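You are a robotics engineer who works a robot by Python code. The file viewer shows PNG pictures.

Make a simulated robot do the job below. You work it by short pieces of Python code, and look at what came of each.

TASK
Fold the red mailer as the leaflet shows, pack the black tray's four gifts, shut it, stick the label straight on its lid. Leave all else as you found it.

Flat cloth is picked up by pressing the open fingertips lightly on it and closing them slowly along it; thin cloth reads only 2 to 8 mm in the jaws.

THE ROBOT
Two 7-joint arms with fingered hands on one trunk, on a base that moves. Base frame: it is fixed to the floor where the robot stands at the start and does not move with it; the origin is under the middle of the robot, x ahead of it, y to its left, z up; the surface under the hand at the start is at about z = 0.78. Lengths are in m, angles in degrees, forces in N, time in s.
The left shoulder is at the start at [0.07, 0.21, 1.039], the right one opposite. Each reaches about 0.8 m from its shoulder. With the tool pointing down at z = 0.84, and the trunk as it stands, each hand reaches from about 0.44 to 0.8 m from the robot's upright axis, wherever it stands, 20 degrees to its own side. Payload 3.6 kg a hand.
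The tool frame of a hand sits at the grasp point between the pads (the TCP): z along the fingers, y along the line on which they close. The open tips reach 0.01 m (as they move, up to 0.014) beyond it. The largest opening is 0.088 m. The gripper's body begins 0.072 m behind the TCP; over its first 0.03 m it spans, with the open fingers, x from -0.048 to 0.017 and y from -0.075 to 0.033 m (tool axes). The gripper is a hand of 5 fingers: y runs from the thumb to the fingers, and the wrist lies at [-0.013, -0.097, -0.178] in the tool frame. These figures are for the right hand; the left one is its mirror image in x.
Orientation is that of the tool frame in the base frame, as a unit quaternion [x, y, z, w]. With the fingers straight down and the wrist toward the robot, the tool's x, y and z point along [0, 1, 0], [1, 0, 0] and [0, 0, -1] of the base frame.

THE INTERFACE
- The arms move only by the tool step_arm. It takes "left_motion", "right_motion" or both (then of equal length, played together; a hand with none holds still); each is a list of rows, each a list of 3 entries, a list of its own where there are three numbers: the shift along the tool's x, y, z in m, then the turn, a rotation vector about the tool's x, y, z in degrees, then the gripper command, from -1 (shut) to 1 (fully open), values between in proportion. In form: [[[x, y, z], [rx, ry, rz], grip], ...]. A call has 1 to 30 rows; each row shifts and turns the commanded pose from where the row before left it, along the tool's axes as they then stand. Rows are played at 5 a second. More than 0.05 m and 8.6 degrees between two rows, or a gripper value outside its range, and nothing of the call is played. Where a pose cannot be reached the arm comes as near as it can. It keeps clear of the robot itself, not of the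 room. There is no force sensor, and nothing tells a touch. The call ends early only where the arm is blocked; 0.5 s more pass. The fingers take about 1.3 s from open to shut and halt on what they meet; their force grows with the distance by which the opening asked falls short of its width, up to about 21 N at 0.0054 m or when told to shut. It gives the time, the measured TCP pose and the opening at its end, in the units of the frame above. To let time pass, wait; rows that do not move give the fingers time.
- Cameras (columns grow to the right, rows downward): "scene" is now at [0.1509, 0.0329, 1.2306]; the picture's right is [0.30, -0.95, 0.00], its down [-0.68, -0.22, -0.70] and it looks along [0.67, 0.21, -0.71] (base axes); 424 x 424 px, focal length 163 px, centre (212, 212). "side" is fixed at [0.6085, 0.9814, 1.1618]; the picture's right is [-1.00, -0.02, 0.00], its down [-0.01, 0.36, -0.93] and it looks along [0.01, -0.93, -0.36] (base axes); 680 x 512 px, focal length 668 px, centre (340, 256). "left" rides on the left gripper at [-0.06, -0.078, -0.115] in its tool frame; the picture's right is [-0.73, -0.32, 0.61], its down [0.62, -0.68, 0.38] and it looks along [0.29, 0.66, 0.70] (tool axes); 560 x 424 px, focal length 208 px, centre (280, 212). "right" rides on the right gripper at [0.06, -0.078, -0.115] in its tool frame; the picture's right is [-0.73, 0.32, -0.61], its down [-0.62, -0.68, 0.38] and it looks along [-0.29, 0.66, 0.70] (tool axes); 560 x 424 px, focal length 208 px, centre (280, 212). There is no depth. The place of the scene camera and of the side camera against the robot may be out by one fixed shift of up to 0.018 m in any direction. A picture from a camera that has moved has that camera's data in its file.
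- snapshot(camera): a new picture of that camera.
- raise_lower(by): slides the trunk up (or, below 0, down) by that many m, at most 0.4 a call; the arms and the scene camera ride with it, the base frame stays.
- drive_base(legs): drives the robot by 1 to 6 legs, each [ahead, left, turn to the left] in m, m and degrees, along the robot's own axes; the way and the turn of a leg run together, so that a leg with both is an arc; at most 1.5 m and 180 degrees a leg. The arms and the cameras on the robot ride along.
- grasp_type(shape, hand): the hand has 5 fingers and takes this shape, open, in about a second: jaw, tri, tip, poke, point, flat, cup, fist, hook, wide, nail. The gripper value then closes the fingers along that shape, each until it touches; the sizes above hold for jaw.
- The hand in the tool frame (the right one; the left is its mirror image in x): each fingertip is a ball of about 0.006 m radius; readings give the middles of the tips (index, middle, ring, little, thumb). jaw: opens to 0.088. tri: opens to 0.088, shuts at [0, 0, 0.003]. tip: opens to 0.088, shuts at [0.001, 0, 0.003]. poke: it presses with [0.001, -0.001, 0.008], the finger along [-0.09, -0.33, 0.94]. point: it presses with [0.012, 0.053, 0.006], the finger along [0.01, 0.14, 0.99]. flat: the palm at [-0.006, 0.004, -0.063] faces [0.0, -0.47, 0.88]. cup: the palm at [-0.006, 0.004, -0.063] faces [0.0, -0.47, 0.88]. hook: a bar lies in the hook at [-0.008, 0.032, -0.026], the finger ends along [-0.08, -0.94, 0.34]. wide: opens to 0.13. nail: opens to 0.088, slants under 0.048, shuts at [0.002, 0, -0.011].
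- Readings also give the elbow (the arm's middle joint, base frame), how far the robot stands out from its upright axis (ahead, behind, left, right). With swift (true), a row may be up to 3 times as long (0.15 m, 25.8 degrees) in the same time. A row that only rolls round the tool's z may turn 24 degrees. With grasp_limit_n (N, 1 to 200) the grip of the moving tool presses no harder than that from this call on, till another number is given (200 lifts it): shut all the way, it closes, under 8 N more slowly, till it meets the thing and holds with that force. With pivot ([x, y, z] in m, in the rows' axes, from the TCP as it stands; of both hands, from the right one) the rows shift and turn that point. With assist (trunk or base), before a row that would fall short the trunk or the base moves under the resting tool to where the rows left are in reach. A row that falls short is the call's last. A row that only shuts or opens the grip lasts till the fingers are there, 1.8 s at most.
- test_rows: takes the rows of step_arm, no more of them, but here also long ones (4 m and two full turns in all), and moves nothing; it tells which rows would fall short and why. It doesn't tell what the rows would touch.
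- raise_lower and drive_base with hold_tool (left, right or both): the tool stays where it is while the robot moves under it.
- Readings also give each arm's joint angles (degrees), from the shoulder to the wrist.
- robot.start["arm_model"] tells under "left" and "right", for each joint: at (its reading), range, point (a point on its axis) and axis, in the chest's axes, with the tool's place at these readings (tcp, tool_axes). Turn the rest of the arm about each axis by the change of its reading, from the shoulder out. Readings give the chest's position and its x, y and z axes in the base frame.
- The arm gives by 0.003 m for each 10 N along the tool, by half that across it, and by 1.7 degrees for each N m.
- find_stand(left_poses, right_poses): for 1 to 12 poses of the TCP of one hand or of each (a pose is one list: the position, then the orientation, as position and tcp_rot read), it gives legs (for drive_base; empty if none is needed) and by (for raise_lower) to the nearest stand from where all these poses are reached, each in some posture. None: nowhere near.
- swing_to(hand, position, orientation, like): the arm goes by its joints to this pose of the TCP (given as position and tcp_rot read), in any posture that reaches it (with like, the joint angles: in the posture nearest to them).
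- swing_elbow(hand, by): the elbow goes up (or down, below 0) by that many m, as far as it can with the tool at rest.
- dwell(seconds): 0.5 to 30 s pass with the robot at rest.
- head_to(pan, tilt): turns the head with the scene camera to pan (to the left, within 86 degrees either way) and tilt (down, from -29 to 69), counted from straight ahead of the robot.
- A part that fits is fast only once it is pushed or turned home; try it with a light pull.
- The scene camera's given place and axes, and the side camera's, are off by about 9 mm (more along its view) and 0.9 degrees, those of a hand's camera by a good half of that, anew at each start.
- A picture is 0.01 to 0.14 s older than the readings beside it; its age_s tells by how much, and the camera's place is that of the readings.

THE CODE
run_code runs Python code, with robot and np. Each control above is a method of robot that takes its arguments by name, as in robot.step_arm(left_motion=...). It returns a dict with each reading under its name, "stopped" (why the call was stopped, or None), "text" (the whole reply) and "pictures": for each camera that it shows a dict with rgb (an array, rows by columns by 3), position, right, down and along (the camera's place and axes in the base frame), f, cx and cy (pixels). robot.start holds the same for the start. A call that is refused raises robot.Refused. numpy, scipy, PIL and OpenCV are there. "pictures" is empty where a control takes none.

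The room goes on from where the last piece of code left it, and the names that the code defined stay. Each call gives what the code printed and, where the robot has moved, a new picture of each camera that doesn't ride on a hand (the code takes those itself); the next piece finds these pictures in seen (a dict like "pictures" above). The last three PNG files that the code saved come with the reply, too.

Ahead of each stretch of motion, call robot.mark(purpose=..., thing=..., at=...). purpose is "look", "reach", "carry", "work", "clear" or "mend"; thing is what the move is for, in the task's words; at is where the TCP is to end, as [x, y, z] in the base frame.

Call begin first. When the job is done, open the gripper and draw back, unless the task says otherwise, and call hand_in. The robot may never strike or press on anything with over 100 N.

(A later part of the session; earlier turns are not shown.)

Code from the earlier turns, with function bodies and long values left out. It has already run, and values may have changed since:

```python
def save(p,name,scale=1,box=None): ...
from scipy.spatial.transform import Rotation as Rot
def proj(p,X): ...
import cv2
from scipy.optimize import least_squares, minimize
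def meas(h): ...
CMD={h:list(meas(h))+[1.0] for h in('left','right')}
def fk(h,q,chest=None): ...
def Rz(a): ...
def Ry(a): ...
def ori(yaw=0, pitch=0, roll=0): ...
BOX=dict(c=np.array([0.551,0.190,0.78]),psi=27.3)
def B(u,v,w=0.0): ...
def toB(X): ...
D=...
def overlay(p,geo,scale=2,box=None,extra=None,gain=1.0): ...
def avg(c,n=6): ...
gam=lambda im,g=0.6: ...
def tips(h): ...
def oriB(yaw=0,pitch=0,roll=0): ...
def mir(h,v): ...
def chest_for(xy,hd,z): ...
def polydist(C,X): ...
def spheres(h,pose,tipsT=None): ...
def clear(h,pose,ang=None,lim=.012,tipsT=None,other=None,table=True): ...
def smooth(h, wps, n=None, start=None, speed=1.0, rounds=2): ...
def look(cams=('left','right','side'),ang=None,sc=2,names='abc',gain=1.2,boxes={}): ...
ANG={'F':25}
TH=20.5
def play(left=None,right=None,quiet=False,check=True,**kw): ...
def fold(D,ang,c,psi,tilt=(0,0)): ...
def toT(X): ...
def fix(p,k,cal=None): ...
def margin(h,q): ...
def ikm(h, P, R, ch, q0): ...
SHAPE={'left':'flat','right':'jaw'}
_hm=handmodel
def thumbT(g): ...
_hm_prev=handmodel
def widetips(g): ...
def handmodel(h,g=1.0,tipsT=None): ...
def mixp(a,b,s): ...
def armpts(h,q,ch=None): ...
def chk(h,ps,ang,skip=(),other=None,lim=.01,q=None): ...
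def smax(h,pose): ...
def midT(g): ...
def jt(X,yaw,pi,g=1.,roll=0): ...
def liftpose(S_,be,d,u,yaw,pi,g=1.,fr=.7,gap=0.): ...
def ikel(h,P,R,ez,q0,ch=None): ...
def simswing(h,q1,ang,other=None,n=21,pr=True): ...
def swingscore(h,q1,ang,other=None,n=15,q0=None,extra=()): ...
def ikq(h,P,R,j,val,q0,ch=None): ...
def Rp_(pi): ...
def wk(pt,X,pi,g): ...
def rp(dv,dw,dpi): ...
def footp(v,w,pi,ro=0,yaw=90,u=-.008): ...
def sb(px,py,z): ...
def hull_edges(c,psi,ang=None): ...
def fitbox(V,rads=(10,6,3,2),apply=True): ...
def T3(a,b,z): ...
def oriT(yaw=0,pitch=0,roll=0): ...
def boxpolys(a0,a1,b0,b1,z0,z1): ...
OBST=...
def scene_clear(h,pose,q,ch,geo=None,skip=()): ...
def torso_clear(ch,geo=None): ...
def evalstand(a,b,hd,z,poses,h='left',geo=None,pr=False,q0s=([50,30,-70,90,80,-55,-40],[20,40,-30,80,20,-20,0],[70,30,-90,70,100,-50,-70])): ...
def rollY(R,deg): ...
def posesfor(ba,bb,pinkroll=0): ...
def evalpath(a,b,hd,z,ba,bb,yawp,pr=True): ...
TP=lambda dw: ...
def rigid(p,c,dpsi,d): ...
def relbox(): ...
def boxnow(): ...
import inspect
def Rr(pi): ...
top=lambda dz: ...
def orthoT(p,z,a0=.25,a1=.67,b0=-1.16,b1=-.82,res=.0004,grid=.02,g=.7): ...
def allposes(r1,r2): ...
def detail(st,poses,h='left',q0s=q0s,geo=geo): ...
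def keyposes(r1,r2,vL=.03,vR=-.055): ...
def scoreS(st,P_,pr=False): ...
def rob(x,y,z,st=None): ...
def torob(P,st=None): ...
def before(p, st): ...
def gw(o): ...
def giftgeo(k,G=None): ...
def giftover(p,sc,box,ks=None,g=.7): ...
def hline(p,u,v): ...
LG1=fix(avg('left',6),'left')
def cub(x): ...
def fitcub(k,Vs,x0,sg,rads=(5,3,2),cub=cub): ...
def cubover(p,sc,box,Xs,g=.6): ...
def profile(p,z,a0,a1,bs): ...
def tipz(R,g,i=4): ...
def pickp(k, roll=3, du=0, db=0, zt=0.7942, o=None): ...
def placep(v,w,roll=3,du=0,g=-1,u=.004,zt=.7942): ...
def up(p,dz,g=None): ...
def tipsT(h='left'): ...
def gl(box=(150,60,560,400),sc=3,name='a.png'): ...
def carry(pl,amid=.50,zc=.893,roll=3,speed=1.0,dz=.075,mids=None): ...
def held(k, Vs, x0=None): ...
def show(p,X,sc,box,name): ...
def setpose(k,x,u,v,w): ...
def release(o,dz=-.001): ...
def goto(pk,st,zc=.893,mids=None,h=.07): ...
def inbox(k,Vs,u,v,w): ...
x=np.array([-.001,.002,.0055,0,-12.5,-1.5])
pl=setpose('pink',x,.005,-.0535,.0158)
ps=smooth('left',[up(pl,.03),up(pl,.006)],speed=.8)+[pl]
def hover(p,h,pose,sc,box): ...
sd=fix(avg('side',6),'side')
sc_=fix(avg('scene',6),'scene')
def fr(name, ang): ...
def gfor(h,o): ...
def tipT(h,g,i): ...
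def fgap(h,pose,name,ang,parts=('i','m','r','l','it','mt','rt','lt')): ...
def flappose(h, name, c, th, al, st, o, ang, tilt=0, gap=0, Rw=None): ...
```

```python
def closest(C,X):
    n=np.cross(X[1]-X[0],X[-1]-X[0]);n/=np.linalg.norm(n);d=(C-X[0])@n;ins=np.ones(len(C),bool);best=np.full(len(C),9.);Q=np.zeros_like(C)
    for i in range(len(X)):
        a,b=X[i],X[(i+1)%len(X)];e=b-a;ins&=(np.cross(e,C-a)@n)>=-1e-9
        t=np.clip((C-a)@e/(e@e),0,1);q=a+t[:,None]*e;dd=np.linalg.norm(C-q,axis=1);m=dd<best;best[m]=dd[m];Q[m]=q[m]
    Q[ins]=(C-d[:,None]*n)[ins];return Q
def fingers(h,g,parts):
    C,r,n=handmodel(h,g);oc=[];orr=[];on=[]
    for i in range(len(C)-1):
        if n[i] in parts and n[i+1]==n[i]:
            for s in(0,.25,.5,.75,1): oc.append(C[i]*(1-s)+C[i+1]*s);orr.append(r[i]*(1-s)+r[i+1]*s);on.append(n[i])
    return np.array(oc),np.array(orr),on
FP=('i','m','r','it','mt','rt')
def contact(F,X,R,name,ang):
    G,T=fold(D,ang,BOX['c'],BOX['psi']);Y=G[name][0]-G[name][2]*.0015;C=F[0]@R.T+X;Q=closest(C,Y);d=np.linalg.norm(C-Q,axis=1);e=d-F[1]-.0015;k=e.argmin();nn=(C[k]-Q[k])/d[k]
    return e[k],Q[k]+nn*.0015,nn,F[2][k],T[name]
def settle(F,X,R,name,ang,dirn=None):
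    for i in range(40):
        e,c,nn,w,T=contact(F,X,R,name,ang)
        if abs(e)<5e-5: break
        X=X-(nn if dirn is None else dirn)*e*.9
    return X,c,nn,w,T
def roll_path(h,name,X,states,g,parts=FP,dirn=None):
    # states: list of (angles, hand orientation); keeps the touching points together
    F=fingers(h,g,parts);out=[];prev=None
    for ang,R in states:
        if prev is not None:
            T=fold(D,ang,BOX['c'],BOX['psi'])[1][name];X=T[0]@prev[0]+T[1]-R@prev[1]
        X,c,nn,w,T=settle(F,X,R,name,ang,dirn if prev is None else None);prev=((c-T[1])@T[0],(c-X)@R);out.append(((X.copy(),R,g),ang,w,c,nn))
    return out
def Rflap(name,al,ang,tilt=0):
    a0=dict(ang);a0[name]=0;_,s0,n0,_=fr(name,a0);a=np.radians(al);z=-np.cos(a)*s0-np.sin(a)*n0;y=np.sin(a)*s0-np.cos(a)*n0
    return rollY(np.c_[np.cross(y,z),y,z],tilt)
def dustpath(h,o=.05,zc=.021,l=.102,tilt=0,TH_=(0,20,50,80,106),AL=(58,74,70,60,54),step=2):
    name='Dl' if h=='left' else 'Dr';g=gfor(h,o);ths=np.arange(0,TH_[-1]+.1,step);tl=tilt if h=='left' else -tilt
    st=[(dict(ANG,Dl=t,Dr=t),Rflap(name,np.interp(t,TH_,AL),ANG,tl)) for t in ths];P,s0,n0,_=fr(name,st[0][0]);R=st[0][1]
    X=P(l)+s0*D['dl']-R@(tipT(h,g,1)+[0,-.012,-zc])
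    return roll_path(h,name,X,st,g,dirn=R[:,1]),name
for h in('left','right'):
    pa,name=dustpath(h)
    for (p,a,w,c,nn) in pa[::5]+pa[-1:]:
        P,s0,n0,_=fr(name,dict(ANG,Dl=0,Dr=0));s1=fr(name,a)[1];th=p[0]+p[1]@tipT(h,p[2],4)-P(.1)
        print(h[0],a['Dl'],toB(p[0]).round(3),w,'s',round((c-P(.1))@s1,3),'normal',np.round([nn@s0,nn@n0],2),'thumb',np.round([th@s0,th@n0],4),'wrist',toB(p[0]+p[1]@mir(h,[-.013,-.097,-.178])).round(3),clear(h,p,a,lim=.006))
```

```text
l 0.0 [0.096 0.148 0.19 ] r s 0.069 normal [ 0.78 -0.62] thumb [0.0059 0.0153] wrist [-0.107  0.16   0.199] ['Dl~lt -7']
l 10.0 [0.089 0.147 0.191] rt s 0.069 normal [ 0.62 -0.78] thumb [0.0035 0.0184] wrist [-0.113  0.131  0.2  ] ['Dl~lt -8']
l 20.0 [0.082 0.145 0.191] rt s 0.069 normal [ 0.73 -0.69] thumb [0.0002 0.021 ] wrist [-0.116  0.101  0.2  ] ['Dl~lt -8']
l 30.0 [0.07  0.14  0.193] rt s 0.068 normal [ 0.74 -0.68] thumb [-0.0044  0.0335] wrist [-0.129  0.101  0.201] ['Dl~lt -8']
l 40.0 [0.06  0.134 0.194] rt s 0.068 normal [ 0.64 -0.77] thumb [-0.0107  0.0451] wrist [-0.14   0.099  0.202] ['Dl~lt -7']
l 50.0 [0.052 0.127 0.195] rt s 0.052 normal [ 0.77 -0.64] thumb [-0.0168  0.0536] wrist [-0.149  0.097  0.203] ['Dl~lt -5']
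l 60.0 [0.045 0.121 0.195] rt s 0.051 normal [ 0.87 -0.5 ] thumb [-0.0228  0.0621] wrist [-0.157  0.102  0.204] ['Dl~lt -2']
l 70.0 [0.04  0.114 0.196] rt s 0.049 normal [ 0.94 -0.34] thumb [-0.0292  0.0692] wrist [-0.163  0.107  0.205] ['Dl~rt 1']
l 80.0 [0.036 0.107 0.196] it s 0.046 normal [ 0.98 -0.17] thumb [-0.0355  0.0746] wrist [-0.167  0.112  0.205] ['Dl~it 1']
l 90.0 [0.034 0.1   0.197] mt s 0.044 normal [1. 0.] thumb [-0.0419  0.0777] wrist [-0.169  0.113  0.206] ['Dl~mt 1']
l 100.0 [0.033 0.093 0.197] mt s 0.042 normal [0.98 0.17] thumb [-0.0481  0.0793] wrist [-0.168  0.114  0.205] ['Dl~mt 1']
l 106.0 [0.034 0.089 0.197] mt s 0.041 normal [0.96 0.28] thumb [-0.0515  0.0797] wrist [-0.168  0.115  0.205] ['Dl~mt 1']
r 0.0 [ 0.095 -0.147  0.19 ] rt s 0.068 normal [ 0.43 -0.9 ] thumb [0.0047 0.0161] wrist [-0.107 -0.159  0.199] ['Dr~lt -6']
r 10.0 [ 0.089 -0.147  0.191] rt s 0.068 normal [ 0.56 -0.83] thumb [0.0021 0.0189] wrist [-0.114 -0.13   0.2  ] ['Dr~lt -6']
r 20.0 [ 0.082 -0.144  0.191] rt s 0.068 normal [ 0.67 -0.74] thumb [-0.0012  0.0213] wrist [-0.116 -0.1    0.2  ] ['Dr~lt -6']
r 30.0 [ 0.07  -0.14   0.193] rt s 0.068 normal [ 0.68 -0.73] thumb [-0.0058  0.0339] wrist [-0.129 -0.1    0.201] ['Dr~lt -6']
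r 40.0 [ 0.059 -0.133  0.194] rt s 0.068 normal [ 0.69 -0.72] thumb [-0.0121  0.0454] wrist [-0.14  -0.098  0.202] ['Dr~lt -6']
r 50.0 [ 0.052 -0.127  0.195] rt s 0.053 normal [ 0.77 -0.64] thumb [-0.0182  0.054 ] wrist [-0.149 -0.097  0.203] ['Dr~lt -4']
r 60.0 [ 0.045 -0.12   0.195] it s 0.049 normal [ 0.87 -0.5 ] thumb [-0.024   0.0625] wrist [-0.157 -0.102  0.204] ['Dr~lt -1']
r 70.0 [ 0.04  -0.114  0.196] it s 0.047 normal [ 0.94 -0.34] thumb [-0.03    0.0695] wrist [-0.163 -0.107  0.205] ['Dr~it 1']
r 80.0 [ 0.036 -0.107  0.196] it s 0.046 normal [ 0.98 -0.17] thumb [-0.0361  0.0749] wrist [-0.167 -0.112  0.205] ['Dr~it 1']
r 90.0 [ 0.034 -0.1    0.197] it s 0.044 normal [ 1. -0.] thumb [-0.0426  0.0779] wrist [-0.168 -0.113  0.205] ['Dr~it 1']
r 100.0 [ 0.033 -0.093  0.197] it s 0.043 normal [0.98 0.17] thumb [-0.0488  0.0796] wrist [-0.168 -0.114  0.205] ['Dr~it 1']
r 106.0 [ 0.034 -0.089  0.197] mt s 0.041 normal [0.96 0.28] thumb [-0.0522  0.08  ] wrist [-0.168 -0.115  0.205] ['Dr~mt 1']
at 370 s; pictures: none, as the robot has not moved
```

```python
def lidang(phi): return 180-phi-ANG['K']       # lid crease angle for a lid phi degrees above level
DP=dict(o=.044,zc=.026,AL=(52,66,66,60,54))
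for h in('left','right'):
    pa,name=dustpath(h,**DP)
    for (p,a,w,c,nn) in pa[:16:5]+pa[-1:]:
        P,s0,n0,_=fr(name,dict(ANG,Dl=0,Dr=0));s1=fr(name,a)[1];th=p[0]+p[1]@tipT(h,p[2],4)-P(.1)
        print(h[0],a['Dl'],toB(p[0]).round(3),w,'s',round((c-P(.1))@s1,3),'thumb',np.round([th@s0,th@n0],4),clear(h,p,a,lim=.006))
def Tpath(h='right',o=.044,zc=.026,v=-.02,TH_=(0,20,50,80,110),AL=(52,66,66,60,52),phi=52,pe=48,a0=None,yaw=0):
    a0=a0 or dict(ANG,Dl=50,Dr=50);g=gfor(h,o);ths=np.arange(0,TH_[-1]+.1,2)
    st=[(dict(a0,T=t),Rflap('T',np.interp(t,TH_,AL),a0)) for t in ths];P,s0,n0,_=fr('T',st[0][0]);R=st[0][1];Re=st[-1][1]
    for s in np.linspace(0,1,21)[1:]: st.append((dict(a0,T=TH_[-1],lid=a0['lid']*(1-s)+lidang(phi)*s),mixp((0,Re,0),(0,oriB(0,pe),0),s)[1]))
    X=P(v)+s0*D['tl']-R@(tipT(h,g,1)+[0,-.012,-zc])
    return roll_path(h,'T',X,st,g,dirn=R[:,1])
pt=Tpath()
for (p,a,w,c,nn) in pt[::5]:
    P,s0,n0,_=fr('T',dict(a,T=0));s1=fr('T',a)[1];th=p[0]+p[1]@tipT('right',p[2],4)-P(0)
    print('T',a['T'],round(a['lid']),toB(p[0]).round(3),w,'s',round((c-P(0))@s1,3),'thumb',np.round([th@s0,th@n0],4),'wrist',toB(p[0]+p[1]@[-.013,-.097,-.178]).round(3),clear('right',p,a,lim=.006))
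```

```text
l 0.0 [0.097 0.146 0.19 ] r s 0.069 thumb [0.0081 0.0152] ['Dl~lt -6']
l 10.0 [0.089 0.145 0.191] r s 0.069 thumb [0.0058 0.0196] ['Dl~lt -6']
l 20.0 [0.082 0.143 0.191] r s 0.069 thumb [0.0024 0.0237] ['Dl~lt -7']
l 30.0 [0.071 0.139 0.193] r s 0.069 thumb [-0.0023  0.0347] ['Dl~lt -7']
l 106.0 [0.041 0.093 0.196] mt s 0.036 thumb [-0.0451  0.0709] ['Dl~mt 1']
r 0.0 [ 0.096 -0.145  0.19 ] r s 0.069 thumb [0.0067 0.0161] ['Dr~lt -6']
r 10.0 [ 0.089 -0.145  0.191] r s 0.069 thumb [0.0043 0.0203] ['Dr~lt -6']
r 20.0 [ 0.082 -0.142  0.191] r s 0.069 thumb [0.0008 0.0242] ['Dr~lt -6']
r 30.0 [ 0.071 -0.138  0.193] r s 0.068 thumb [-0.0038  0.0352] ['Dr~lt -6']
r 106.0 [ 0.041 -0.093  0.196] mt s 0.036 thumb [-0.0459  0.071 ] ['Dr~mt 1']
T 0.0 -4 [ 0.105 -0.011  0.27 ] r s 0.071 thumb [0.0091 0.0161] wrist [-0.09  -0.024  0.324] ['T~lt -6']
T 10.0 -4 [ 0.097 -0.011  0.27 ] r s 0.071 thumb [0.0066 0.0207] wrist [-0.103 -0.024  0.3  ] ['T~lt -6']
T 20.0 -4 [ 0.09  -0.011  0.269] r s 0.071 thumb [0.003 0.025] wrist [-0.113 -0.024  0.274] ['T~lt -6']
T 30.0 -4 [ 0.078 -0.011  0.265] r s 0.071 thumb [-0.0018  0.0364] wrist [-0.125 -0.024  0.271] ['T~lt -6']
T 40.0 -4 [ 0.067 -0.011  0.26 ] rt s 0.05 thumb [-0.0079  0.0461] wrist [-0.135 -0.024  0.266] ['T~lt -5']
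T 50.0 -4 [ 0.06  -0.011  0.255] rt s 0.049 thumb [-0.0137  0.0526] wrist [-0.142 -0.024  0.261] ['T~lt -3']
T 60.0 -4 [ 0.054 -0.011  0.25 ] it s 0.045 thumb [-0.0193  0.0593] wrist [-0.148 -0.024  0.262] ['T~lt 0']
T 70.0 -4 [ 0.049 -0.011  0.244] it s 0.044 thumb [-0.0253  0.0646] wrist [-0.153 -0.024  0.264] ['T~it 1']
T 80.0 -4 [ 0.045 -0.011  0.238] it s 0.042 thumb [-0.0316  0.0686] wrist [-0.156 -0.024  0.264] ['T~it 1']
T 90.0 -4 [ 0.043 -0.011  0.231] it s 0.041 thumb [-0.0374  0.0716] wrist [-0.157 -0.024  0.267] ['T~it 1']
T 100.0 -4 [ 0.041 -0.011  0.225] mt s 0.039 thumb [-0.0429  0.0734] wrist [-0.156 -0.024  0.271] ['T~mt 1']
T 110.0 -4 [ 0.041 -0.011  0.22 ] mt s 0.037 thumb [-0.0478  0.074 ] wrist [-0.154 -0.024  0.274] ['T~mt 1']
T 110 7 [ 0.013 -0.011  0.213] mt s 0.036 thumb [-0.0402  0.0803] wrist [-0.183 -0.024  0.266] ['T~mt 1']
T 110 18 [-0.014 -0.011  0.201] mt s 0.035 thumb [-0.0313  0.0851] wrist [-0.211 -0.024  0.252] ['T~mt 1']
T 110 29 [-0.039 -0.011  0.184] mt s 0.034 thumb [-0.0215  0.0883] wrist [-0.236 -0.024  0.233] ['T~mt 1']
T 110 40 [-0.06  -0.011  0.163] mt s 0.033 thumb [-0.0111  0.0897] wrist [-0.257 -0.024  0.21 ] ['T~mt 1']
at 370 s; pictures: none, as the robot has not moved
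```

```python
for o,zc,al in((.034,.024,54),(.036,.022,58),(.038,.022,60),(.04,.024,60)):
  for h in('right',):
    pa,name=dustpath(h,o=o,zc=zc,AL=(al,al+17,al+13,62,54));print(o,zc,al)
    for (p,a,w,c,nn) in pa[:16:5]+pa[-1:]:
        P,s0,n0,_=fr(name,dict(ANG,Dl=0,Dr=0));s1=fr(name,a)[1];th=p[0]+p[1]@tipT(h,p[2],4)-P(.1)
        print('  ',h[0],a['Dl'],toB(p[0]).round(3),w,'s',round((c-P(.1))@s1,3),'thumb',np.round([th@s0,th@n0],4),'wrist',toB(p[0]+p[1]@mir(h,[-.013,-.097,-.178])).round(3),clear(h,p,a,lim=.012))
```

```text
0.034 0.024 54
   r 0.0 [ 0.098 -0.15   0.19 ] r s 0.069 thumb [0.0143 0.0102] wrist [-0.103 -0.176  0.198] ['lid~tht 10', 'Dr~lt -6']
   r 10.0 [ 0.091 -0.149  0.19 ] r s 0.069 thumb [0.0125 0.014 ] wrist [-0.112 -0.145  0.199] ['lid~tht 11', 'Dr~lt -6']
   r 20.0 [ 0.085 -0.148  0.191] r s 0.069 thumb [0.0097 0.0174] wrist [-0.116 -0.114  0.2  ] ['Dr~lt -6']
   r 30.0 [ 0.073 -0.143  0.192] r s 0.068 thumb [0.0051 0.0297] wrist [-0.128 -0.114  0.201] ['Dr~lt -6']
   r 106.0 [ 0.043 -0.097  0.196] mt s 0.037 thumb [-0.0383  0.0661] wrist [-0.159 -0.123  0.204] ['Dr~mt 1']
0.036 0.022 58
   r 0.0 [ 0.099 -0.151  0.19 ] r s 0.069 thumb [0.0138 0.0088] wrist [-0.104 -0.163  0.198] ['lid~tht 9', 'Dr~lt -6']
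   r 10.0 [ 0.092 -0.15   0.19 ] r s 0.069 thumb [0.0121 0.0126] wrist [-0.111 -0.132  0.199] ['lid~tht 10', 'Dr~lt -6']
   r 20.0 [ 0.085 -0.149  0.191] r s 0.069 thumb [0.0096 0.0159] wrist [-0.113 -0.101  0.199] ['lid~tht 11', 'Dr~lt -7']
   r 30.0 [ 0.073 -0.144  0.192] r s 0.069 thumb [0.0048 0.0283] wrist [-0.125 -0.101  0.201] ['Dr~lt -7']
   r 106.0 [ 0.04  -0.096  0.196] mt s 0.039 thumb [-0.0405  0.0695] wrist [-0.161 -0.122  0.205] ['Dr~mt 1']
0.038 0.022 60
   r 0.0 [ 0.099 -0.15   0.189] r s 0.069 thumb [0.012  0.0079] wrist [-0.103 -0.155  0.198] ['lid~tht 7', 'Dr~lt -6']
   r 10.0 [ 0.092 -0.15   0.19 ] r s 0.069 thumb [0.0104 0.0113] wrist [-0.109 -0.125  0.199] ['lid~tht 8', 'Dr~lt -7']
   r 20.0 [ 0.086 -0.148  0.191] r s 0.069 thumb [0.0081 0.0145] wrist [-0.11  -0.094  0.199] ['lid~tht 9', 'Dr~lt -7']
   r 30.0 [ 0.074 -0.143  0.192] r s 0.069 thumb [0.0033 0.0269] wrist [-0.123 -0.094  0.201] ['Dr~lt -7']
   r 106.0 [ 0.039 -0.095  0.196] mt s 0.039 thumb [-0.0421  0.0709] wrist [-0.162 -0.121  0.205] ['Dr~mt 1']
0.04 0.024 60
   r 0.0 [ 0.101 -0.148  0.189] r s 0.069 thumb [0.0091 0.0072] wrist [-0.102 -0.153  0.198] ['lid~tht 4', 'Dr~lt -6']
   r 10.0 [ 0.094 -0.148  0.19 ] r s 0.069 thumb [0.0077 0.0103] wrist [-0.108 -0.123  0.199] ['lid~tht 6', 'Dr~lt -6']
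   r 20.0 [ 0.087 -0.147  0.191] r s 0.069 thumb [0.0056 0.0131] wrist [-0.108 -0.092  0.199] ['lid~tht 7', 'Dr~lt -6']
   r 30.0 [ 0.075 -0.142  0.192] r s 0.069 thumb [0.0008 0.0255] wrist [-0.121 -0.092  0.2  ] ['Dr~lt -6']
   r 106.0 [ 0.04  -0.094  0.196] mt s 0.038 thumb [-0.0432  0.0704] wrist [-0.161 -0.12   0.205] ['Dr~mt 1']
at 370 s; pictures: none, as the robot has not moved
```

```python
DP=dict(o=.040,zc=.022,AL=(60,78,73,62,54))
def Rpush(h,pi=30,ro=15,yw=0):
    s=1 if h=='left' else -1;return Rz(BOX['psi'])@Ry(-ro)@ori(-s*(90-yw),pi)
def pushpath(h,phi0=72,phi1=30,th0=50,th1=99,l=.112,s_=.036,pi=30,ro=(10,25),o=.04,a0=None,yw=0):
    name='Dl' if h=='left' else 'Dr';g=gfor(h,o);a0=a0 or dict(ANG,T=54);st=[]
    for t in np.linspace(th0,th1,17): st.append((dict(a0,lid=lidang(phi0),Dl=t,Dr=t),Rpush(h,pi,ro[0],yw)))
    for s in np.linspace(0,1,22)[1:]: st.append((dict(a0,lid=lidang(phi0*(1-s)+phi1*s),Dl=th1,Dr=th1),Rpush(h,pi,ro[0]*(1-s)+ro[1]*s,yw)))
    # fix the place at the fully folded state, roll back and forth from there
    P,s1,n1,_=fr(name,st[16][0]);X=P(l)+s1*s_-n1*.012-st[16][1]@tipT(h,g,1)
    f=roll_path(h,name,X,st[16:],g);b=roll_path(h,name,f[0][0][0],st[16::-1],g)
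    return b[::-1][:-1]+f
KP={'left':{},'right':{}}
for h in KP:
    pa,_=dustpath(h,**DP);KP[h].update(d0=pa[0][0],d20=pa[10][0],d106=pa[-1][0])
    if h=='right':
        pt=Tpath(o=.04,zc=.022,AL=(60,78,73,62,52));KP[h].update(t0=pt[0][0],t20=pt[10][0],t110=pt[55][0],tend=pt[-1][0])
    pp=pushpath(h);KP[h].update(p0=pp[0][0],p1=pp[16][0],p2=pp[-1][0])
    for (p,a,w,c,nn) in pp[::6]+pp[-1:]:
        P,s1,n1,l1=fr('D'+h[0],a);print(h[0],round(a['Dl']),round(92-a['lid']),toB(p[0]).round(3),w,'s,l',round((c-P(0))@s1,3),round((c-P(0))@l1,3),'wrist',toB(p[0]+p[1]@mir(h,[-.013,-.097,-.178])).round(3),clear(h,p,a,lim=.012))
KP['right']['tuck']=(B(-.085,.02,.085),oriB(0,45),0);KP['right']['press']=(B(-.05,.0,.086),oriB(0,15),0)
Q0={'left':[55,30,-75,70,110,-50,-110],'right':[75,25,-105,70,-70,45,70]}
def chain(h,ch,pr=False):
    q=np.array(Q0[h],float);ms=[];prev=None
    for k,p in KP[h].items():
        for pp_ in ([p] if prev is None else [mixp(prev,p,s) for s in(.33,.66,1)]): q,e=ikm(h,pp_[0],pp_[1],ch,q)
        prev=p;c=scene_clear(h,p,q,ch,None,skip=('table',));cl=min(min(v) for v in c.values());ms.append(min(margin(h,q).min()-3*e,cl*400))
        if pr: print('  ',h[0],k,q.round(),round(e,1),'elbow',np.r_[toT(fk(h,q,ch)[2][3]),fk(h,q,ch)[2][3][2].round(3)],{k:np.round(v,3).tolist() for k,v in c.items() if min(v)<.06})
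    return np.array(ms)
ch=chest_for(T3(0,-.55,0)[:2],TH+9,1.257);chain('left',ch,True);chain('right',ch,True);print(torso_clear(ch))
```

```text
l 50 72 [0.02  0.184 0.167] i s,l 0.055 0.132 wrist [0.015 0.357 0.273] ['Dl~i 1']
l 68 72 [0.011 0.169 0.164] i s,l 0.053 0.132 wrist [0.005 0.342 0.27 ] ['Dl~i 1']
l 87 72 [0.007 0.155 0.163] m s,l 0.036 0.13 wrist [0.001 0.328 0.269] ['Dl~m 1']
l 99 68 [-0.     0.148  0.157] m s,l 0.034 0.13 wrist [-0.008  0.321  0.263] ['Dl~m 1']
l 99 56 [-0.019  0.148  0.138] m s,l 0.034 0.13 wrist [-0.035  0.321  0.243] ['Dl~m 1']
l 99 44 [-0.033  0.148  0.115] m s,l 0.034 0.13 wrist [-0.057  0.321  0.218] ['lid~r 12', 'Dl~m 1']
l 99 32 [-0.041  0.148  0.089] m s,l 0.034 0.13 wrist [-0.073  0.321  0.191] ['lid~r 11', 'Dl~m 1']
l 99 30 [-0.042  0.148  0.084] m s,l 0.034 0.13 wrist [-0.075  0.321  0.186] ['lid~r 11', 'eFl~it 9', 'Sl~it 9', 'Rl~it 8', 'Il~it 11', 'Dl~m 1']
r 50 72 [ 0.02  -0.183  0.167] i s,l 0.055 0.131 wrist [ 0.015 -0.356  0.273] ['Dr~i 1']
r 68 72 [ 0.011 -0.169  0.164] i s,l 0.053 0.131 wrist [ 0.005 -0.342  0.27 ] ['Dr~i 1']
r 87 72 [ 0.007 -0.155  0.163] m s,l 0.036 0.13 wrist [ 0.001 -0.329  0.269] ['Dr~m 1']
r 99 68 [-0.    -0.148  0.157] m s,l 0.034 0.13 wrist [-0.008 -0.321  0.263] ['lid~l 12', 'Dr~m 1']
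r 99 56 [-0.019 -0.148  0.138] m s,l 0.034 0.13 wrist [-0.035 -0.321  0.243] ['lid~l 12', 'Dr~m 1']
r 99 44 [-0.033 -0.148  0.115] m s,l 0.034 0.13 wrist [-0.057 -0.321  0.218] ['lid~r 11', 'Dr~m 1']
r 99 32 [-0.041 -0.148  0.089] m s,l 0.034 0.13 wrist [-0.073 -0.321  0.191] ['lid~r 10', 'Dr~m 1']
r 99 30 [-0.042 -0.148  0.084] m s,l 0.034 0.13 wrist [-0.075 -0.321  0.186] ['lid~r 10', 'eFr~it 9', 'Sr~it 9', 'Rr~it 8', 'Ir~it 11', 'Dr~m 1']
   l d0 [  9.   9. -21.  95. 130.  33. -30.] 0.0 elbow [ 0.1   -0.284  0.961] {}
   l d20 [ 10.   2. -26.  92. 111.  54. -20.] 0.0 elbow [ 0.112 -0.323  0.96 ] {}
   l d106 [  4.  14. -32. 106. 129.  40. -26.] 0.0 elbow [ 0.068 -0.265  0.959] {}
   l p0 [  54.   48.  -68.   70.  141.  -63. -104.] 0.0 elbow [ 0.189 -0.098  1.133] {}
   l p1 [  53.   47.  -69.   77.  139.  -56. -101.] 0.0 elbow [ 0.187 -0.099  1.128] {}
   l p2 [  34.   50.  -63.   84.  139.  -45. -126.] 0.0 elbow [ 0.131 -0.096  1.087] {}
   r d0 [  96.   15. -147.   98. -164.   81.   52.] 32.8 elbow [ 0.407 -0.766  1.265] {}
   r d20 [  96.   17. -147.  100. -164.   81.   54.] 29.6 elbow [ 0.407 -0.773  1.267] {}
   r d106 [ 101.   13. -147.  112. -164.   81.   53.] 39.1 elbow [ 0.406 -0.756  1.293] {}
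   r t0 [ 110.   -2. -147.   99. -164.   81.  -33.] 9.8 elbow [ 0.388 -0.676  1.338] {}
   r t20 [ 111.   -2. -147.  100. -164.   81.  -33.] 46.7 elbow [ 0.386 -0.675  1.344] {}
   r t110 [ 108.   -0. -147.  110. -164.   81.  -31.] 15.2 elbow [ 0.392 -0.685  1.332] {}
   r tend [ 105.    0. -147.  121. -164.   81.  -29.] 48.5 elbow [ 0.397 -0.687  1.313] {}
   r p0 [  93.   41. -141.   68. -159.  -61. -139.] 0.0 elbow [ 0.37  -0.897  1.246] {}
   r p1 [  94.   41. -141.   75. -157.  -54. -141.] 0.0 elbow [ 0.372 -0.893  1.251] {}
   r p2 [  77.   49. -129.   83. -159.  -43. -168.] 0.0 elbow [ 0.339 -0.93   1.19 ] {'block': [0.024, 0.058]}
   r tuck [ -15.    8.  -25.  104. -164.    4. -172.] 68.4 elbow [ 0.052 -0.787  0.955] {'leaf': [0.208, -0.016], 'block': [0.118, 0.016]}
   r press [  -1.    4.  -20.  109. -164.   54. -172.] 54.3 elbow [ 0.126 -0.758  0.95 ] {'leaf': [0.221, -0.031]}
0.07269077633836689
at 370 s; pictures: none, as the robot has not moved
```

```python
def ikz(h,P,R,ch,ez,q0):
    def f(q):
        p,T,pts=fk(h,q,ch);return np.r_[(p-P)*1000,np.degrees(Rot.from_matrix(T@R.T).as_rotvec())*2,(pts[3][2]-ez)*100,(q-q0)*.002]
    lo=np.array([-66,-23,-147,2,-400,-130,-400.]);hi=np.array([170,100,147,144,400,130,400.])
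    s=least_squares(f,q0,bounds=(lo,hi),max_nfev=100);return s.x,np.linalg.norm(s.fun[:6])
wrap=lambda a:(a+180)%360-180
def fam(h,p,ch,ezs=(1.05,1.12,1.2)):
    o=[]
    for ez in ezs:
        best=None
        for q0 in([50,35,-70,80,100,-50,-90],[50,35,-70,80,20,-50,20],[50,35,-70,80,-100,-50,150]):
            q,e=ikz(h,p[0],p[1],ch,ez,np.array(q0,float))
            if best is None or e<best[1]: best=(q,e)
            if e<.5: break
        q,e=best;q=q.copy()
        if (q[5]>0)==(h=='left'): q[4]+=180;q[5]*=-1;q[6]+=180
        q[4]=wrap(q[4]);q[6]=wrap(q[6]);c=scene_clear(h,p,q,ch,None,skip=('table',))
        o.append('%s %.0f lf%.0f'%(q.round().astype(int).tolist(),e,c['leaf'][1]*1000))
    return ' | '.join(o)
for h in KP:
    pp=pushpath(h,pi=20,o=.085);KP[h].update(p0=pp[0][0],p1=pp[16][0],p2=pp[-1][0])
    for k,p in KP[h].items(): print(h[0],k.ljust(5),fam(h,p,ch))
```

```text
l d0    [36, 35, -69, 95, -41, -62, -173] 0 lf404 | [59, 37, -101, 95, -31, -73, -156] 0 lf404 | [82, 27, -135, 95, -15, -82, -134] 0 lf404
l d20   [42, 27, -78, 92, -37, -88, -173] 0 lf349 | [63, 27, -106, 92, -18, -97, -156] 0 lf349 | [83, 15, -136, 92, 6, -99, -133] 0 lf349
l d106  [-7, -23, 0, 106, -4, -15, 71] 0 lf272 | [-7, -23, 0, 106, -4, -15, 71] 0 lf272 | [83, 23, -137, 106, -17, -91, -136] 0 lf343
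l p0    [33, 31, -18, 75, 92, -85, -86] 0 lf454 | [48, 47, -55, 75, 120, -65, -92] 0 lf454 | [76, 51, -101, 75, 154, -52, -108] 0 lf454
l p1    [32, 34, -26, 81, 95, -77, -81] 0 lf454 | [48, 48, -59, 81, 119, -58, -88] 0 lf454 | [76, 51, -103, 81, 152, -45, -105] 0 lf454
l p2    [19, 45, -37, 91, 106, -50, -103] 0 lf454 | [43, 56, -75, 91, 134, -34, -118] 0 lf454 | [78, 52, -126, 91, -167, -27, -161] 0 lf454
r d0    [34, 38, -66, 96, 139, 59, 7] 0 lf6 | [58, 40, -99, 96, 148, 71, 24] 0 lf79 | [82, 30, -135, 96, 163, 81, 46] 0 lf138
r d20   [41, 30, -76, 94, 142, 86, 6] 0 lf24 | [62, 30, -105, 94, 160, 95, 24] 0 lf88 | [83, 19, -136, 94, -176, 99, 46] 0 lf139
r d106  [34, 39, -74, 107, 137, 66, 6] 0 lf3 | [59, 39, -106, 108, 146, 79, 23] 0 lf80 | [83, 27, -137, 108, 161, 90, 44] 0 lf131
r t0    [44, 19, -65, 99, 142, 65, -101] 0 lf32 | [62, 24, -87, 99, 151, 75, -85] 0 lf91 | [81, 21, -111, 99, 163, 83, -68] 0 lf139
r t20   [44, 21, -76, 93, 117, 69, -80] 0 lf31 | [63, 21, -100, 93, 131, 85, -70] 0 lf92 | [82, 14, -126, 93, 151, 98, -54] 0 lf139
r t110  [43, 25, -76, 109, 147, 77, -97] 0 lf29 | [62, 26, -98, 109, 157, 86, -81] 0 lf91 | [82, 20, -120, 109, 170, 92, -62] 0 lf139
r tend  [45, 26, -100, 115, 136, 95, -82] 0 lf28 | [66, 19, -122, 115, 152, 107, -65] 0 lf91 | [84, 3, -142, 115, 177, 114, -39] 0 lf138
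r p0    [33, 31, -15, 73, -89, 88, 92] 0 lf14 | [47, 48, -53, 73, -60, 68, 87] 0 lf65 | [76, 52, -101, 73, -26, 55, 70] 0 lf130
r p1    [31, 35, -23, 80, -85, 79, 97] 0 lf7 | [48, 49, -57, 80, -60, 61, 91] 0 lf64 | [76, 52, -103, 80, -27, 47, 73] 0 lf131
r p2    [18, 46, -34, 90, -73, 53, 74] 0 lf-38 | [41, 57, -72, 90, -45, 37, 61] 0 lf43 | [78, 54, -126, 90, 10, 30, 22] 0 lf129
r tuck  [49, 15, -116, 101, 144, 101, -67] 0 lf34 | [68, 1, -139, 101, 170, 111, -44] 0 lf97 | [74, -7, -147, 101, -178, 111, -33] 1 lf120
r press [45, 24, -87, 107, 174, 83, -92] 0 lf30 | [64, 21, -109, 107, -175, 83, -73] 0 lf92 | [83, 11, -131, 107, -163, 79, -51] 0 lf139
at 370 s; pictures: none, as the robot has not moved
```

```python
def armfam(h,p,ch,n=24):
    # quick geometric model: all elbow places on the circle; returns swivel, elbow, wrist bend, leaf clearance
    sh=ch[0]+ch[1]@np.array([.0676,.21 if h=='left' else -.21,0]);ax=p[1]@np.array([0,.605,.796]);wr=p[0]+p[1]@mir(h,[-.013,-.0975,-.178])
    d=wr-sh;L=np.linalg.norm(d);e=d/L;a=(.308**2-.293**2+L*L)/(2*L)
    if a>=.305: return None
    r=np.sqrt(.308**2-a*a);dn=np.array([0,0,-1.]);dn-=e*(dn@e);dn/=np.linalg.norm(dn);out=np.cross(e,dn)*(1 if h=='left' else -1)
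    if out@ch[1][:,1]*(1 if h=='left' else -1)<0: out=-out
    sw=np.radians(np.array([20,40,60,80,100,120,140]));E=sh+e*a+r*(np.cos(sw)[:,None]*dn+np.sin(sw)[:,None]*out)
    fa=(wr-E)/.293;bend=np.degrees(np.arccos(np.clip(fa@ax,-1,1)));s=np.linspace(0,1,6)[:,None]
    cl=np.array([min(polydist(np.r_[sh*(1-s)+E_*s,E_*(1-s)+wr*s],X).min() for X in OBST['leaf'][:1]+OBST['leaf'][2:])-.058 for E_ in E])
    return L,E[:,2],bend,cl
def keys(tilt,ro=(25,35)):
    K={'left':{},'right':{}}
    for h in K:
        pa,_=dustpath(h,tilt=tilt,step=4,TH_=(0,20,50,80,104),**DP);K[h].update(d0=pa[0][0],d20=pa[5][0],d106=pa[-1][0])
    return K
K0=keys(0);K25=keys(25);print([toB(K25[h]['d20'][0]+K25[h]['d20'][1]@mir(h,[-.013,-.097,-.178])).round(3) for h in K25])
for st in [(-.14,-.58,9,1.257),(-.14,-.58,9,1.15),(-.14,-.50,9,1.15),(-.10,-.55,9,1.257),(-.10,-.52,0,1.2)]:
    ch=chest_for(T3(st[0],st[1],0)[:2],TH+st[2],st[3]);print(st)
    for nm,K in(('t0',K0),('t25',K25)):
        for h in K:
            for k in('d0','d20'):
                r=armfam(h,K[h][k],ch)
                print('  ',nm,h[0],k,None if r is None else (round(r[0],3),r[2].round().astype(int).tolist(),(r[3]*1000).round().astype(int).tolist() if h=='right' else ''))
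```

```text
[array([-0.087,  0.092,  0.265]), array([-0.087, -0.092,  0.265])]
(-0.14, -0.58, 9, 1.257)
   t0 l d0 (np.float64(0.564), [21, 28, 34, 39, 43, 46, 47], '')
   t0 l d20 (np.float64(0.57), [46, 52, 57, 61, 63, 63, 62], '')
   t0 r d0 (np.float64(0.563), [21, 28, 34, 39, 43, 46, 47], [-29, -35, -32, -2, 31, 55, 74])
   t0 r d20 (np.float64(0.568), [45, 52, 57, 60, 63, 63, 62], [-15, -35, -30, 0, 33, 58, 80])
   t25 l d0 (np.float64(0.554), [35, 38, 39, 40, 39, 36, 33], '')
   t25 l d20 (np.float64(0.56), [54, 58, 60, 61, 60, 57, 52], '')
   t25 r d0 (np.float64(0.553), [35, 38, 39, 39, 38, 36, 33], [-36, -35, -7, 32, 71, 99, 120])
   t25 r d20 (np.float64(0.558), [54, 58, 60, 61, 60, 57, 52], [-20, -32, -3, 34, 72, 99, 123])
(-0.14, -0.58, 9, 1.15)
   t0 l d0 (np.float64(0.52), [29, 35, 41, 45, 48, 49, 50], '')
   t0 l d20 (np.float64(0.527), [52, 59, 65, 69, 70, 70, 66], '')
   t0 r d0 (np.float64(0.519), [29, 35, 40, 44, 47, 49, 49], [-50, -29, -28, -32, 0, 35, 65])
   t0 r d20 (np.float64(0.525), [51, 59, 65, 68, 70, 69, 66], [-30, -56, -34, -31, -2, 33, 63])
   t25 l d0 (np.float64(0.523), [51, 52, 52, 50, 46, 41, 36], '')
   t25 l d20 (np.float64(0.529), [66, 70, 72, 71, 68, 63, 56], '')
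   t25 r d0 (np.float64(0.522), [51, 52, 51, 49, 46, 41, 35], [-42, -33, -29, -11, 26, 63, 94])
   t25 r d20 (np.float64(0.528), [66, 70, 71, 71, 68, 63, 56], [-26, -35, -33, -13, 25, 61, 92])
(-0.14, -0.5, 9, 1.15)
   t0 l d0 (np.float64(0.523), [37, 44, 49, 53, 56, 56, 55], '')
   t0 l d20 (np.float64(0.539), [59, 66, 71, 75, 76, 74, 71], '')
   t0 r d0 (np.float64(0.505), [24, 28, 33, 38, 42, 45, 47], [-29, -58, -45, -52, -9, 40, 70])
   t0 r d20 (np.float64(0.502), [45, 53, 59, 64, 66, 67, 64], [-5, -34, -47, -38, 0, 41, 77])
   t25 l d0 (np.float64(0.526), [55, 58, 58, 57, 54, 49, 42], '')
   t25 l d20 (np.float64(0.541), [71, 75, 77, 76, 74, 69, 62], '')
   t25 r d0 (np.float64(0.508), [49, 49, 47, 44, 40, 35, 30], [-16, -50, -41, -28, 26, 69, 102])
   t25 r d20 (np.float64(0.504), [63, 67, 68, 67, 64, 59, 52], [6, -24, -31, -19, 29, 69, 106])
(-0.1, -0.55, 9, 1.257)
   t0 l d0 (np.float64(0.529), [27, 36, 44, 50, 55, 58, 59], '')
   t0 l d20 (np.float64(0.539), [53, 61, 67, 72, 75, 75, 73], '')
   t0 r d0 (np.float64(0.523), [21, 30, 38, 45, 51, 55, 57], [-41, -51, -50, 0, 51, 86, 110])
   t0 r d20 (np.float64(0.527), [47, 56, 63, 69, 72, 73, 72], [-33, -58, -39, 9, 58, 90, 119])
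   t25 l d0 (np.float64(0.517), [44, 47, 50, 50, 50, 47, 44], '')
   t25 l d20 (np.float64(0.526), [62, 68, 71, 72, 71, 67, 61], '')
   t25 r d0 (np.float64(0.511), [41, 43, 45, 46, 45, 43, 41], [-54, -55, -18, 34, 88, 127, 147])
   t25 r d20 (np.float64(0.514), [59, 64, 68, 69, 68, 64, 59], [-35, -49, -10, 42, 89, 128, 156])
(-0.1, -0.52, 0, 1.2)
   t0 l d0 (np.float64(0.473), [37, 46, 54, 61, 65, 68, 68], '')
   t0 l d20 (np.float64(0.486), [61, 71, 79, 84, 87, 86, 82], '')
   t0 r d0 (np.float64(0.521), [21, 28, 35, 40, 45, 48, 50], [-50, -56, -54, -35, 17, 57, 84])
   t0 r d20 (np.float64(0.522), [45, 53, 60, 65, 68, 68, 67], [-24, -50, -45, -26, 23, 61, 92])
   t25 l d0 (np.float64(0.466), [58, 61, 63, 63, 61, 57, 52], '')
   t25 l d20 (np.float64(0.478), [75, 81, 84, 85, 82, 77, 69], '')
   t25 r d0 (np.float64(0.517), [44, 45, 45, 44, 42, 38, 34], [-43, -47, -47, 0, 53, 93, 122])
   t25 r d20 (np.float64(0.517), [60, 64, 67, 67, 65, 60, 54], [-18, -42, -37, 7, 55, 93, 125])
at 370 s; pictures: none, as the robot has not moved
```

```python
def fam2(h,p,ch,ezs,sgn):
    o=[]
    for ez in ezs:
        best=None
        for q0 in([50,35,-70,70,130,50,0],[50,35,-70,70,100,-50,-90],[50,35,-70,80,20,-50,20]):
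            q,e=ikz(h,p[0],p[1],ch,ez,np.array(q0,float))
            if best is None or e<best[1]: best=(q,e)
            if e<.5: break
        q,e=best;q=q.copy()
        if (q[5]>0)!=(sgn>0): q[4]+=180;q[5]*=-1;q[6]+=180
        q[4]=wrap(q[4]);q[6]=wrap(q[6]);c=scene_clear(h,p,q,ch,None,skip=('table',))
        o.append('%s %.0f z%.2f lf%.0f'%(q.round().astype(int).tolist(),e,fk(h,q,ch)[2][3][2],c['leaf'][1]*1000))
    return ' | '.join(o)
def Rpush(h,al=-20,tl=50,yw=0):
    s=1 if h=='left' else -1;return rollY(Rz(BOX['psi']+s*al)@np.c_[np.cross([1,0,0],[0,-s,0]),[1,0,0],[0,-s,0]],s*tl)
for st in [(-.115,-.575,9,1.257),(-.115,-.575,9,1.30)]:
  ch=chest_for(T3(st[0],st[1],0)[:2],TH+st[2],st[3]);print(st)
  for tl in(0,12):
    K=keys(tl)
    for k,p in K['right'].items(): print(' r',tl,k.ljust(5),fam2('right',p,ch,(1.12,1.17,1.22),1))
  for al,tl in((-20,50),(-35,55)):
    for h in('right','left'):
      s=1 if h=='left' else -1
      for X in((.02,.16,.175),(-.03,.125,.10)):
        p=(B(X[0]-.02,s*X[1],X[2]),Rpush(h,al,tl),0);print(' ',h[0],'push',al,tl,fam2(h,p,ch,(1.12,1.17,1.22) if h=='right' else (1.05,1.1,1.15),-1))
print(toB(BOX['c']+Rpush('left')[:,2]),toB(BOX['c']+Rpush('right')[:,2]),toB(BOX['c']+Rpush('right')[:,1]))
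```

```text
(-0.115, -0.575, 9, 1.257)
 r 0 d0    [62, 25, -96, 63, 150, 52, 28] 0 z1.12 lf37 | [76, 20, -125, 63, 164, 57, 44] 0 z1.17 lf84 | [85, 12, -147, 63, 176, 59, 59] 0 z1.20 lf106
 r 0 d20   [64, 16, -100, 60, 163, 74, 23] 0 z1.12 lf41 | [77, 11, -127, 60, -176, 75, 38] 0 z1.17 lf86 | [84, 3, -147, 60, -161, 73, 49] 0 z1.20 lf113
 r 0 d106  [62, 29, -99, 81, 150, 60, 25] 0 z1.12 lf29 | [75, 25, -120, 81, 159, 66, 38] 0 z1.17 lf68 | [87, 15, -143, 81, 171, 70, 55] 0 z1.22 lf94
 r 12 d0    [61, 27, -87, 67, 164, 48, 4] 0 z1.12 lf36 | [75, 25, -113, 67, 172, 51, 21] 0 z1.17 lf86 | [87, 16, -140, 67, -177, 52, 40] 0 z1.22 lf121
 r 12 d20   [63, 19, -91, 65, 170, 72, 5] 0 z1.12 lf40 | [76, 16, -115, 64, -174, 72, 19] 0 z1.17 lf88 | [87, 7, -142, 64, -155, 68, 35] 0 z1.22 lf127
 r 12 d106  [60, 31, -91, 85, 163, 57, 3] 0 z1.12 lf31 | [74, 29, -111, 85, 169, 60, 18] 0 z1.17 lf73 | [86, 22, -132, 85, 176, 62, 33] 0 z1.22 lf99
  r push -20 50 [56, 34, -54, 56, 103, -54, -8] 0 z1.12 lf29 | [70, 38, -86, 56, 132, -43, -16] 0 z1.17 lf82 | [85, 35, -120, 56, 170, -36, -34] 0 z1.22 lf131
  r push -20 50 [56, 39, -79, 66, 121, -33, -12] 0 z1.12 lf26 | [72, 38, -109, 66, 159, -25, -33] 0 z1.17 lf74 | [87, 30, -141, 66, -145, -26, -69] 0 z1.22 lf116
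  l push -20 50 [44, 7, 7, 57, 49, -82, -15] 0 z1.06 lf428 | [51, 29, -40, 57, 91, -59, -6] 0 z1.10 lf479 | [64, 37, -73, 57, 119, -46, -11] 0 z1.15 lf486
  l push -20 50 [37, 29, -38, 66, 85, -52, -5] 0 z1.05 lf478 | [50, 37, -68, 66, 109, -37, -8] 0 z1.10 lf485 | [66, 39, -97, 66, 140, -27, -22] 0 z1.15 lf486
  r push -35 55 [57, 20, -31, 39, 84, -75, -28] 0 z1.12 lf38 | [71, 29, -82, 39, 131, -60, -33] 0 z1.17 lf89 | [86, 24, -132, 39, -178, -54, -49] 0 z1.22 lf133
  r push -35 55 [58, 33, -76, 55, 121, -49, -28] 0 z1.12 lf31 | [73, 32, -110, 55, 157, -40, -42] 0 z1.17 lf85 | [87, 23, -147, 55, -153, -40, -67] 0 z1.22 lf128
  l push -35 55 [53, 8, 6, 42, 49, -87, -31] 2 z1.10 lf432 | [54, 8, 5, 40, 50, -87, -32] 0 z1.10 lf434 | [65, 27, -64, 40, 114, -64, -29] 0 z1.15 lf476
  l push -35 55 [40, 18, -24, 55, 75, -71, -24] 0 z1.05 lf456 | [53, 30, -62, 55, 108, -53, -24] 0 z1.10 lf479 | [67, 33, -96, 55, 141, -42, -35] 0 z1.15 lf483
(-0.115, -0.575, 9, 1.3)
 r 0 d0    [52, 19, -82, 51, 136, 45, 30] 0 z1.12 lf26 | [67, 17, -118, 51, 156, 53, 46] 0 z1.17 lf76 | [76, 9, -147, 52, 174, 57, 61] 0 z1.21 lf102
 r 0 d20   [54, 12, -86, 48, 149, 66, 23] 0 z1.12 lf28 | [68, 8, -122, 48, 177, 71, 38] 0 z1.17 lf79 | [75, 1, -147, 49, -163, 69, 50] 0 z1.20 lf109
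 r 0 d106  [51, 26, -88, 72, 140, 55, 25] 0 z1.12 lf17 | [66, 23, -114, 72, 152, 63, 39] 0 z1.17 lf60 | [79, 14, -140, 72, 166, 68, 55] 0 z1.22 lf91
 r 12 d0    [51, 21, -73, 57, 152, 42, 2] 0 z1.12 lf28 | [65, 22, -104, 57, 164, 47, 20] 0 z1.17 lf79 | [79, 14, -136, 57, 178, 50, 41] 0 z1.22 lf117
 r 12 d20   [52, 14, -77, 55, 157, 65, 3] 0 z1.12 lf29 | [66, 14, -107, 55, 177, 68, 18] 0 z1.17 lf80 | [79, 5, -140, 55, -159, 66, 35] 0 z1.22 lf124
 r 12 d106  [50, 27, -81, 78, 154, 51, 1] 0 z1.12 lf20 | [64, 27, -104, 78, 161, 57, 17] 0 z1.17 lf65 | [78, 21, -127, 78, 170, 60, 33] 0 z1.22 lf95
  r push -20 50 [46, 22, -27, 48, 82, -63, -15] 0 z1.12 lf27 | [59, 33, -70, 48, 120, -47, -19] 0 z1.17 lf80 | [75, 33, -108, 48, 162, -39, -35] 0 z1.22 lf130
  r push -20 50 [46, 32, -63, 57, 112, -39, -18] 0 z1.12 lf19 | [62, 34, -98, 57, 151, -28, -35] 0 z1.17 lf70 | [78, 28, -135, 57, -150, -29, -68] 0 z1.22 lf113
  l push -20 50 [43, 7, 8, 50, 50, -77, -21] 1 z1.10 lf432 | [43, 9, 5, 49, 53, -76, -21] 0 z1.10 lf438 | [54, 30, -54, 49, 106, -52, -16] 0 z1.15 lf494
  l push -20 50 [30, 4, 5, 57, 52, -71, -23] 0 z1.05 lf414 | [40, 28, -49, 57, 98, -45, -15] 0 z1.10 lf487 | [55, 34, -84, 57, 133, -31, -25] 0 z1.15 lf487
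  r push -35 55 [55, 9, 6, 30, 49, -80, -39] 2 z1.15 lf65 | [60, 17, -34, 25, 88, -72, -38] 0 z1.17 lf86 | [78, 19, -134, 25, -171, -59, -53] 0 z1.22 lf139
  r push -35 55 [48, 24, -52, 43, 103, -57, -33] 0 z1.12 lf27 | [64, 27, -97, 43, 148, -45, -45] 0 z1.17 lf80 | [79, 19, -147, 43, -151, -44, -69] 0 z1.22 lf125
  l push -35 55 [52, 8, 6, 35, 49, -81, -37] 4 z1.14 lf440 | [54, 8, 6, 32, 49, -80, -38] 2 z1.15 lf442 | [56, 8, 5, 27, 50, -80, -40] 0 z1.16 lf446
  l push -35 55 [39, 4, 5, 45, 49, -77, -38] 1 z1.08 lf415 | [43, 18, -32, 44, 83, -64, -32] 0 z1.10 lf461 | [57, 27, -80, 44, 129, -48, -38] 0 z1.15 lf486
[-0.21984631 -0.60402277 -0.76604444] [-0.21984631  0.60402277 -0.76604444] [0.93969262 0.34202014 0.        ]
at 370 s; pictures: none, as the robot has not moved
```

```python
rel=release(.066,dz=0)[1:]
robot.mark(purpose='clear',thing='pink gift',at=rel[-1][0].tolist());play(rel,quiet=True)
Rw=rollY(oriB(-90,0),8);P0=np.array(CMD['left'][0])
wp=(B(-.004,-.1225,.052),Rw,gw(.036))
ps=smooth('left',[(P0+[0,0,.07],Rw,gw(.06)),up(wp,.052),up(wp,.02)],speed=.8)+[wp]
chk('left',ps,ANG,lim=.008)
robot.mark(purpose='reach',thing='right wall of the mailer',at=wp[0].tolist())
play(ps);print(toB(tips('left')).round(4))
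look(('left','side'),ANG,names='ab',boxes={'side':(0,130,300,420)})
```

```text
l 0 [ 0.005 -0.052  0.06 ] [  53.   71.  -86.   76.  133.  -42. -102.] 0.0 ['Rr~m 8', 'Ir~m 7']
  l 5 [-0.004 -0.122  0.052] [ 55.  66. -89.  82. 123. -37. -86.] 0.0 ['Rr~th 8', 'Ir~th 7']
left pos [0.9613 0.15   0.8362] err mm [-1.5 -1.4  0.7] deg [0.  0.1 0.1] open 0.0356 q [ 56.  66. -90.  83. 123. -36. -86.]
[[-0.0106 -0.1473  0.0481]
 [ 0.0028 -0.1475  0.0514]
 [ 0.0171 -0.1476  0.0561]
 [ 0.0288 -0.1492  0.0679]
 [-0.0057 -0.0992  0.0499]]
at 373 s; pictures: scene, side, a.png, b.png
```

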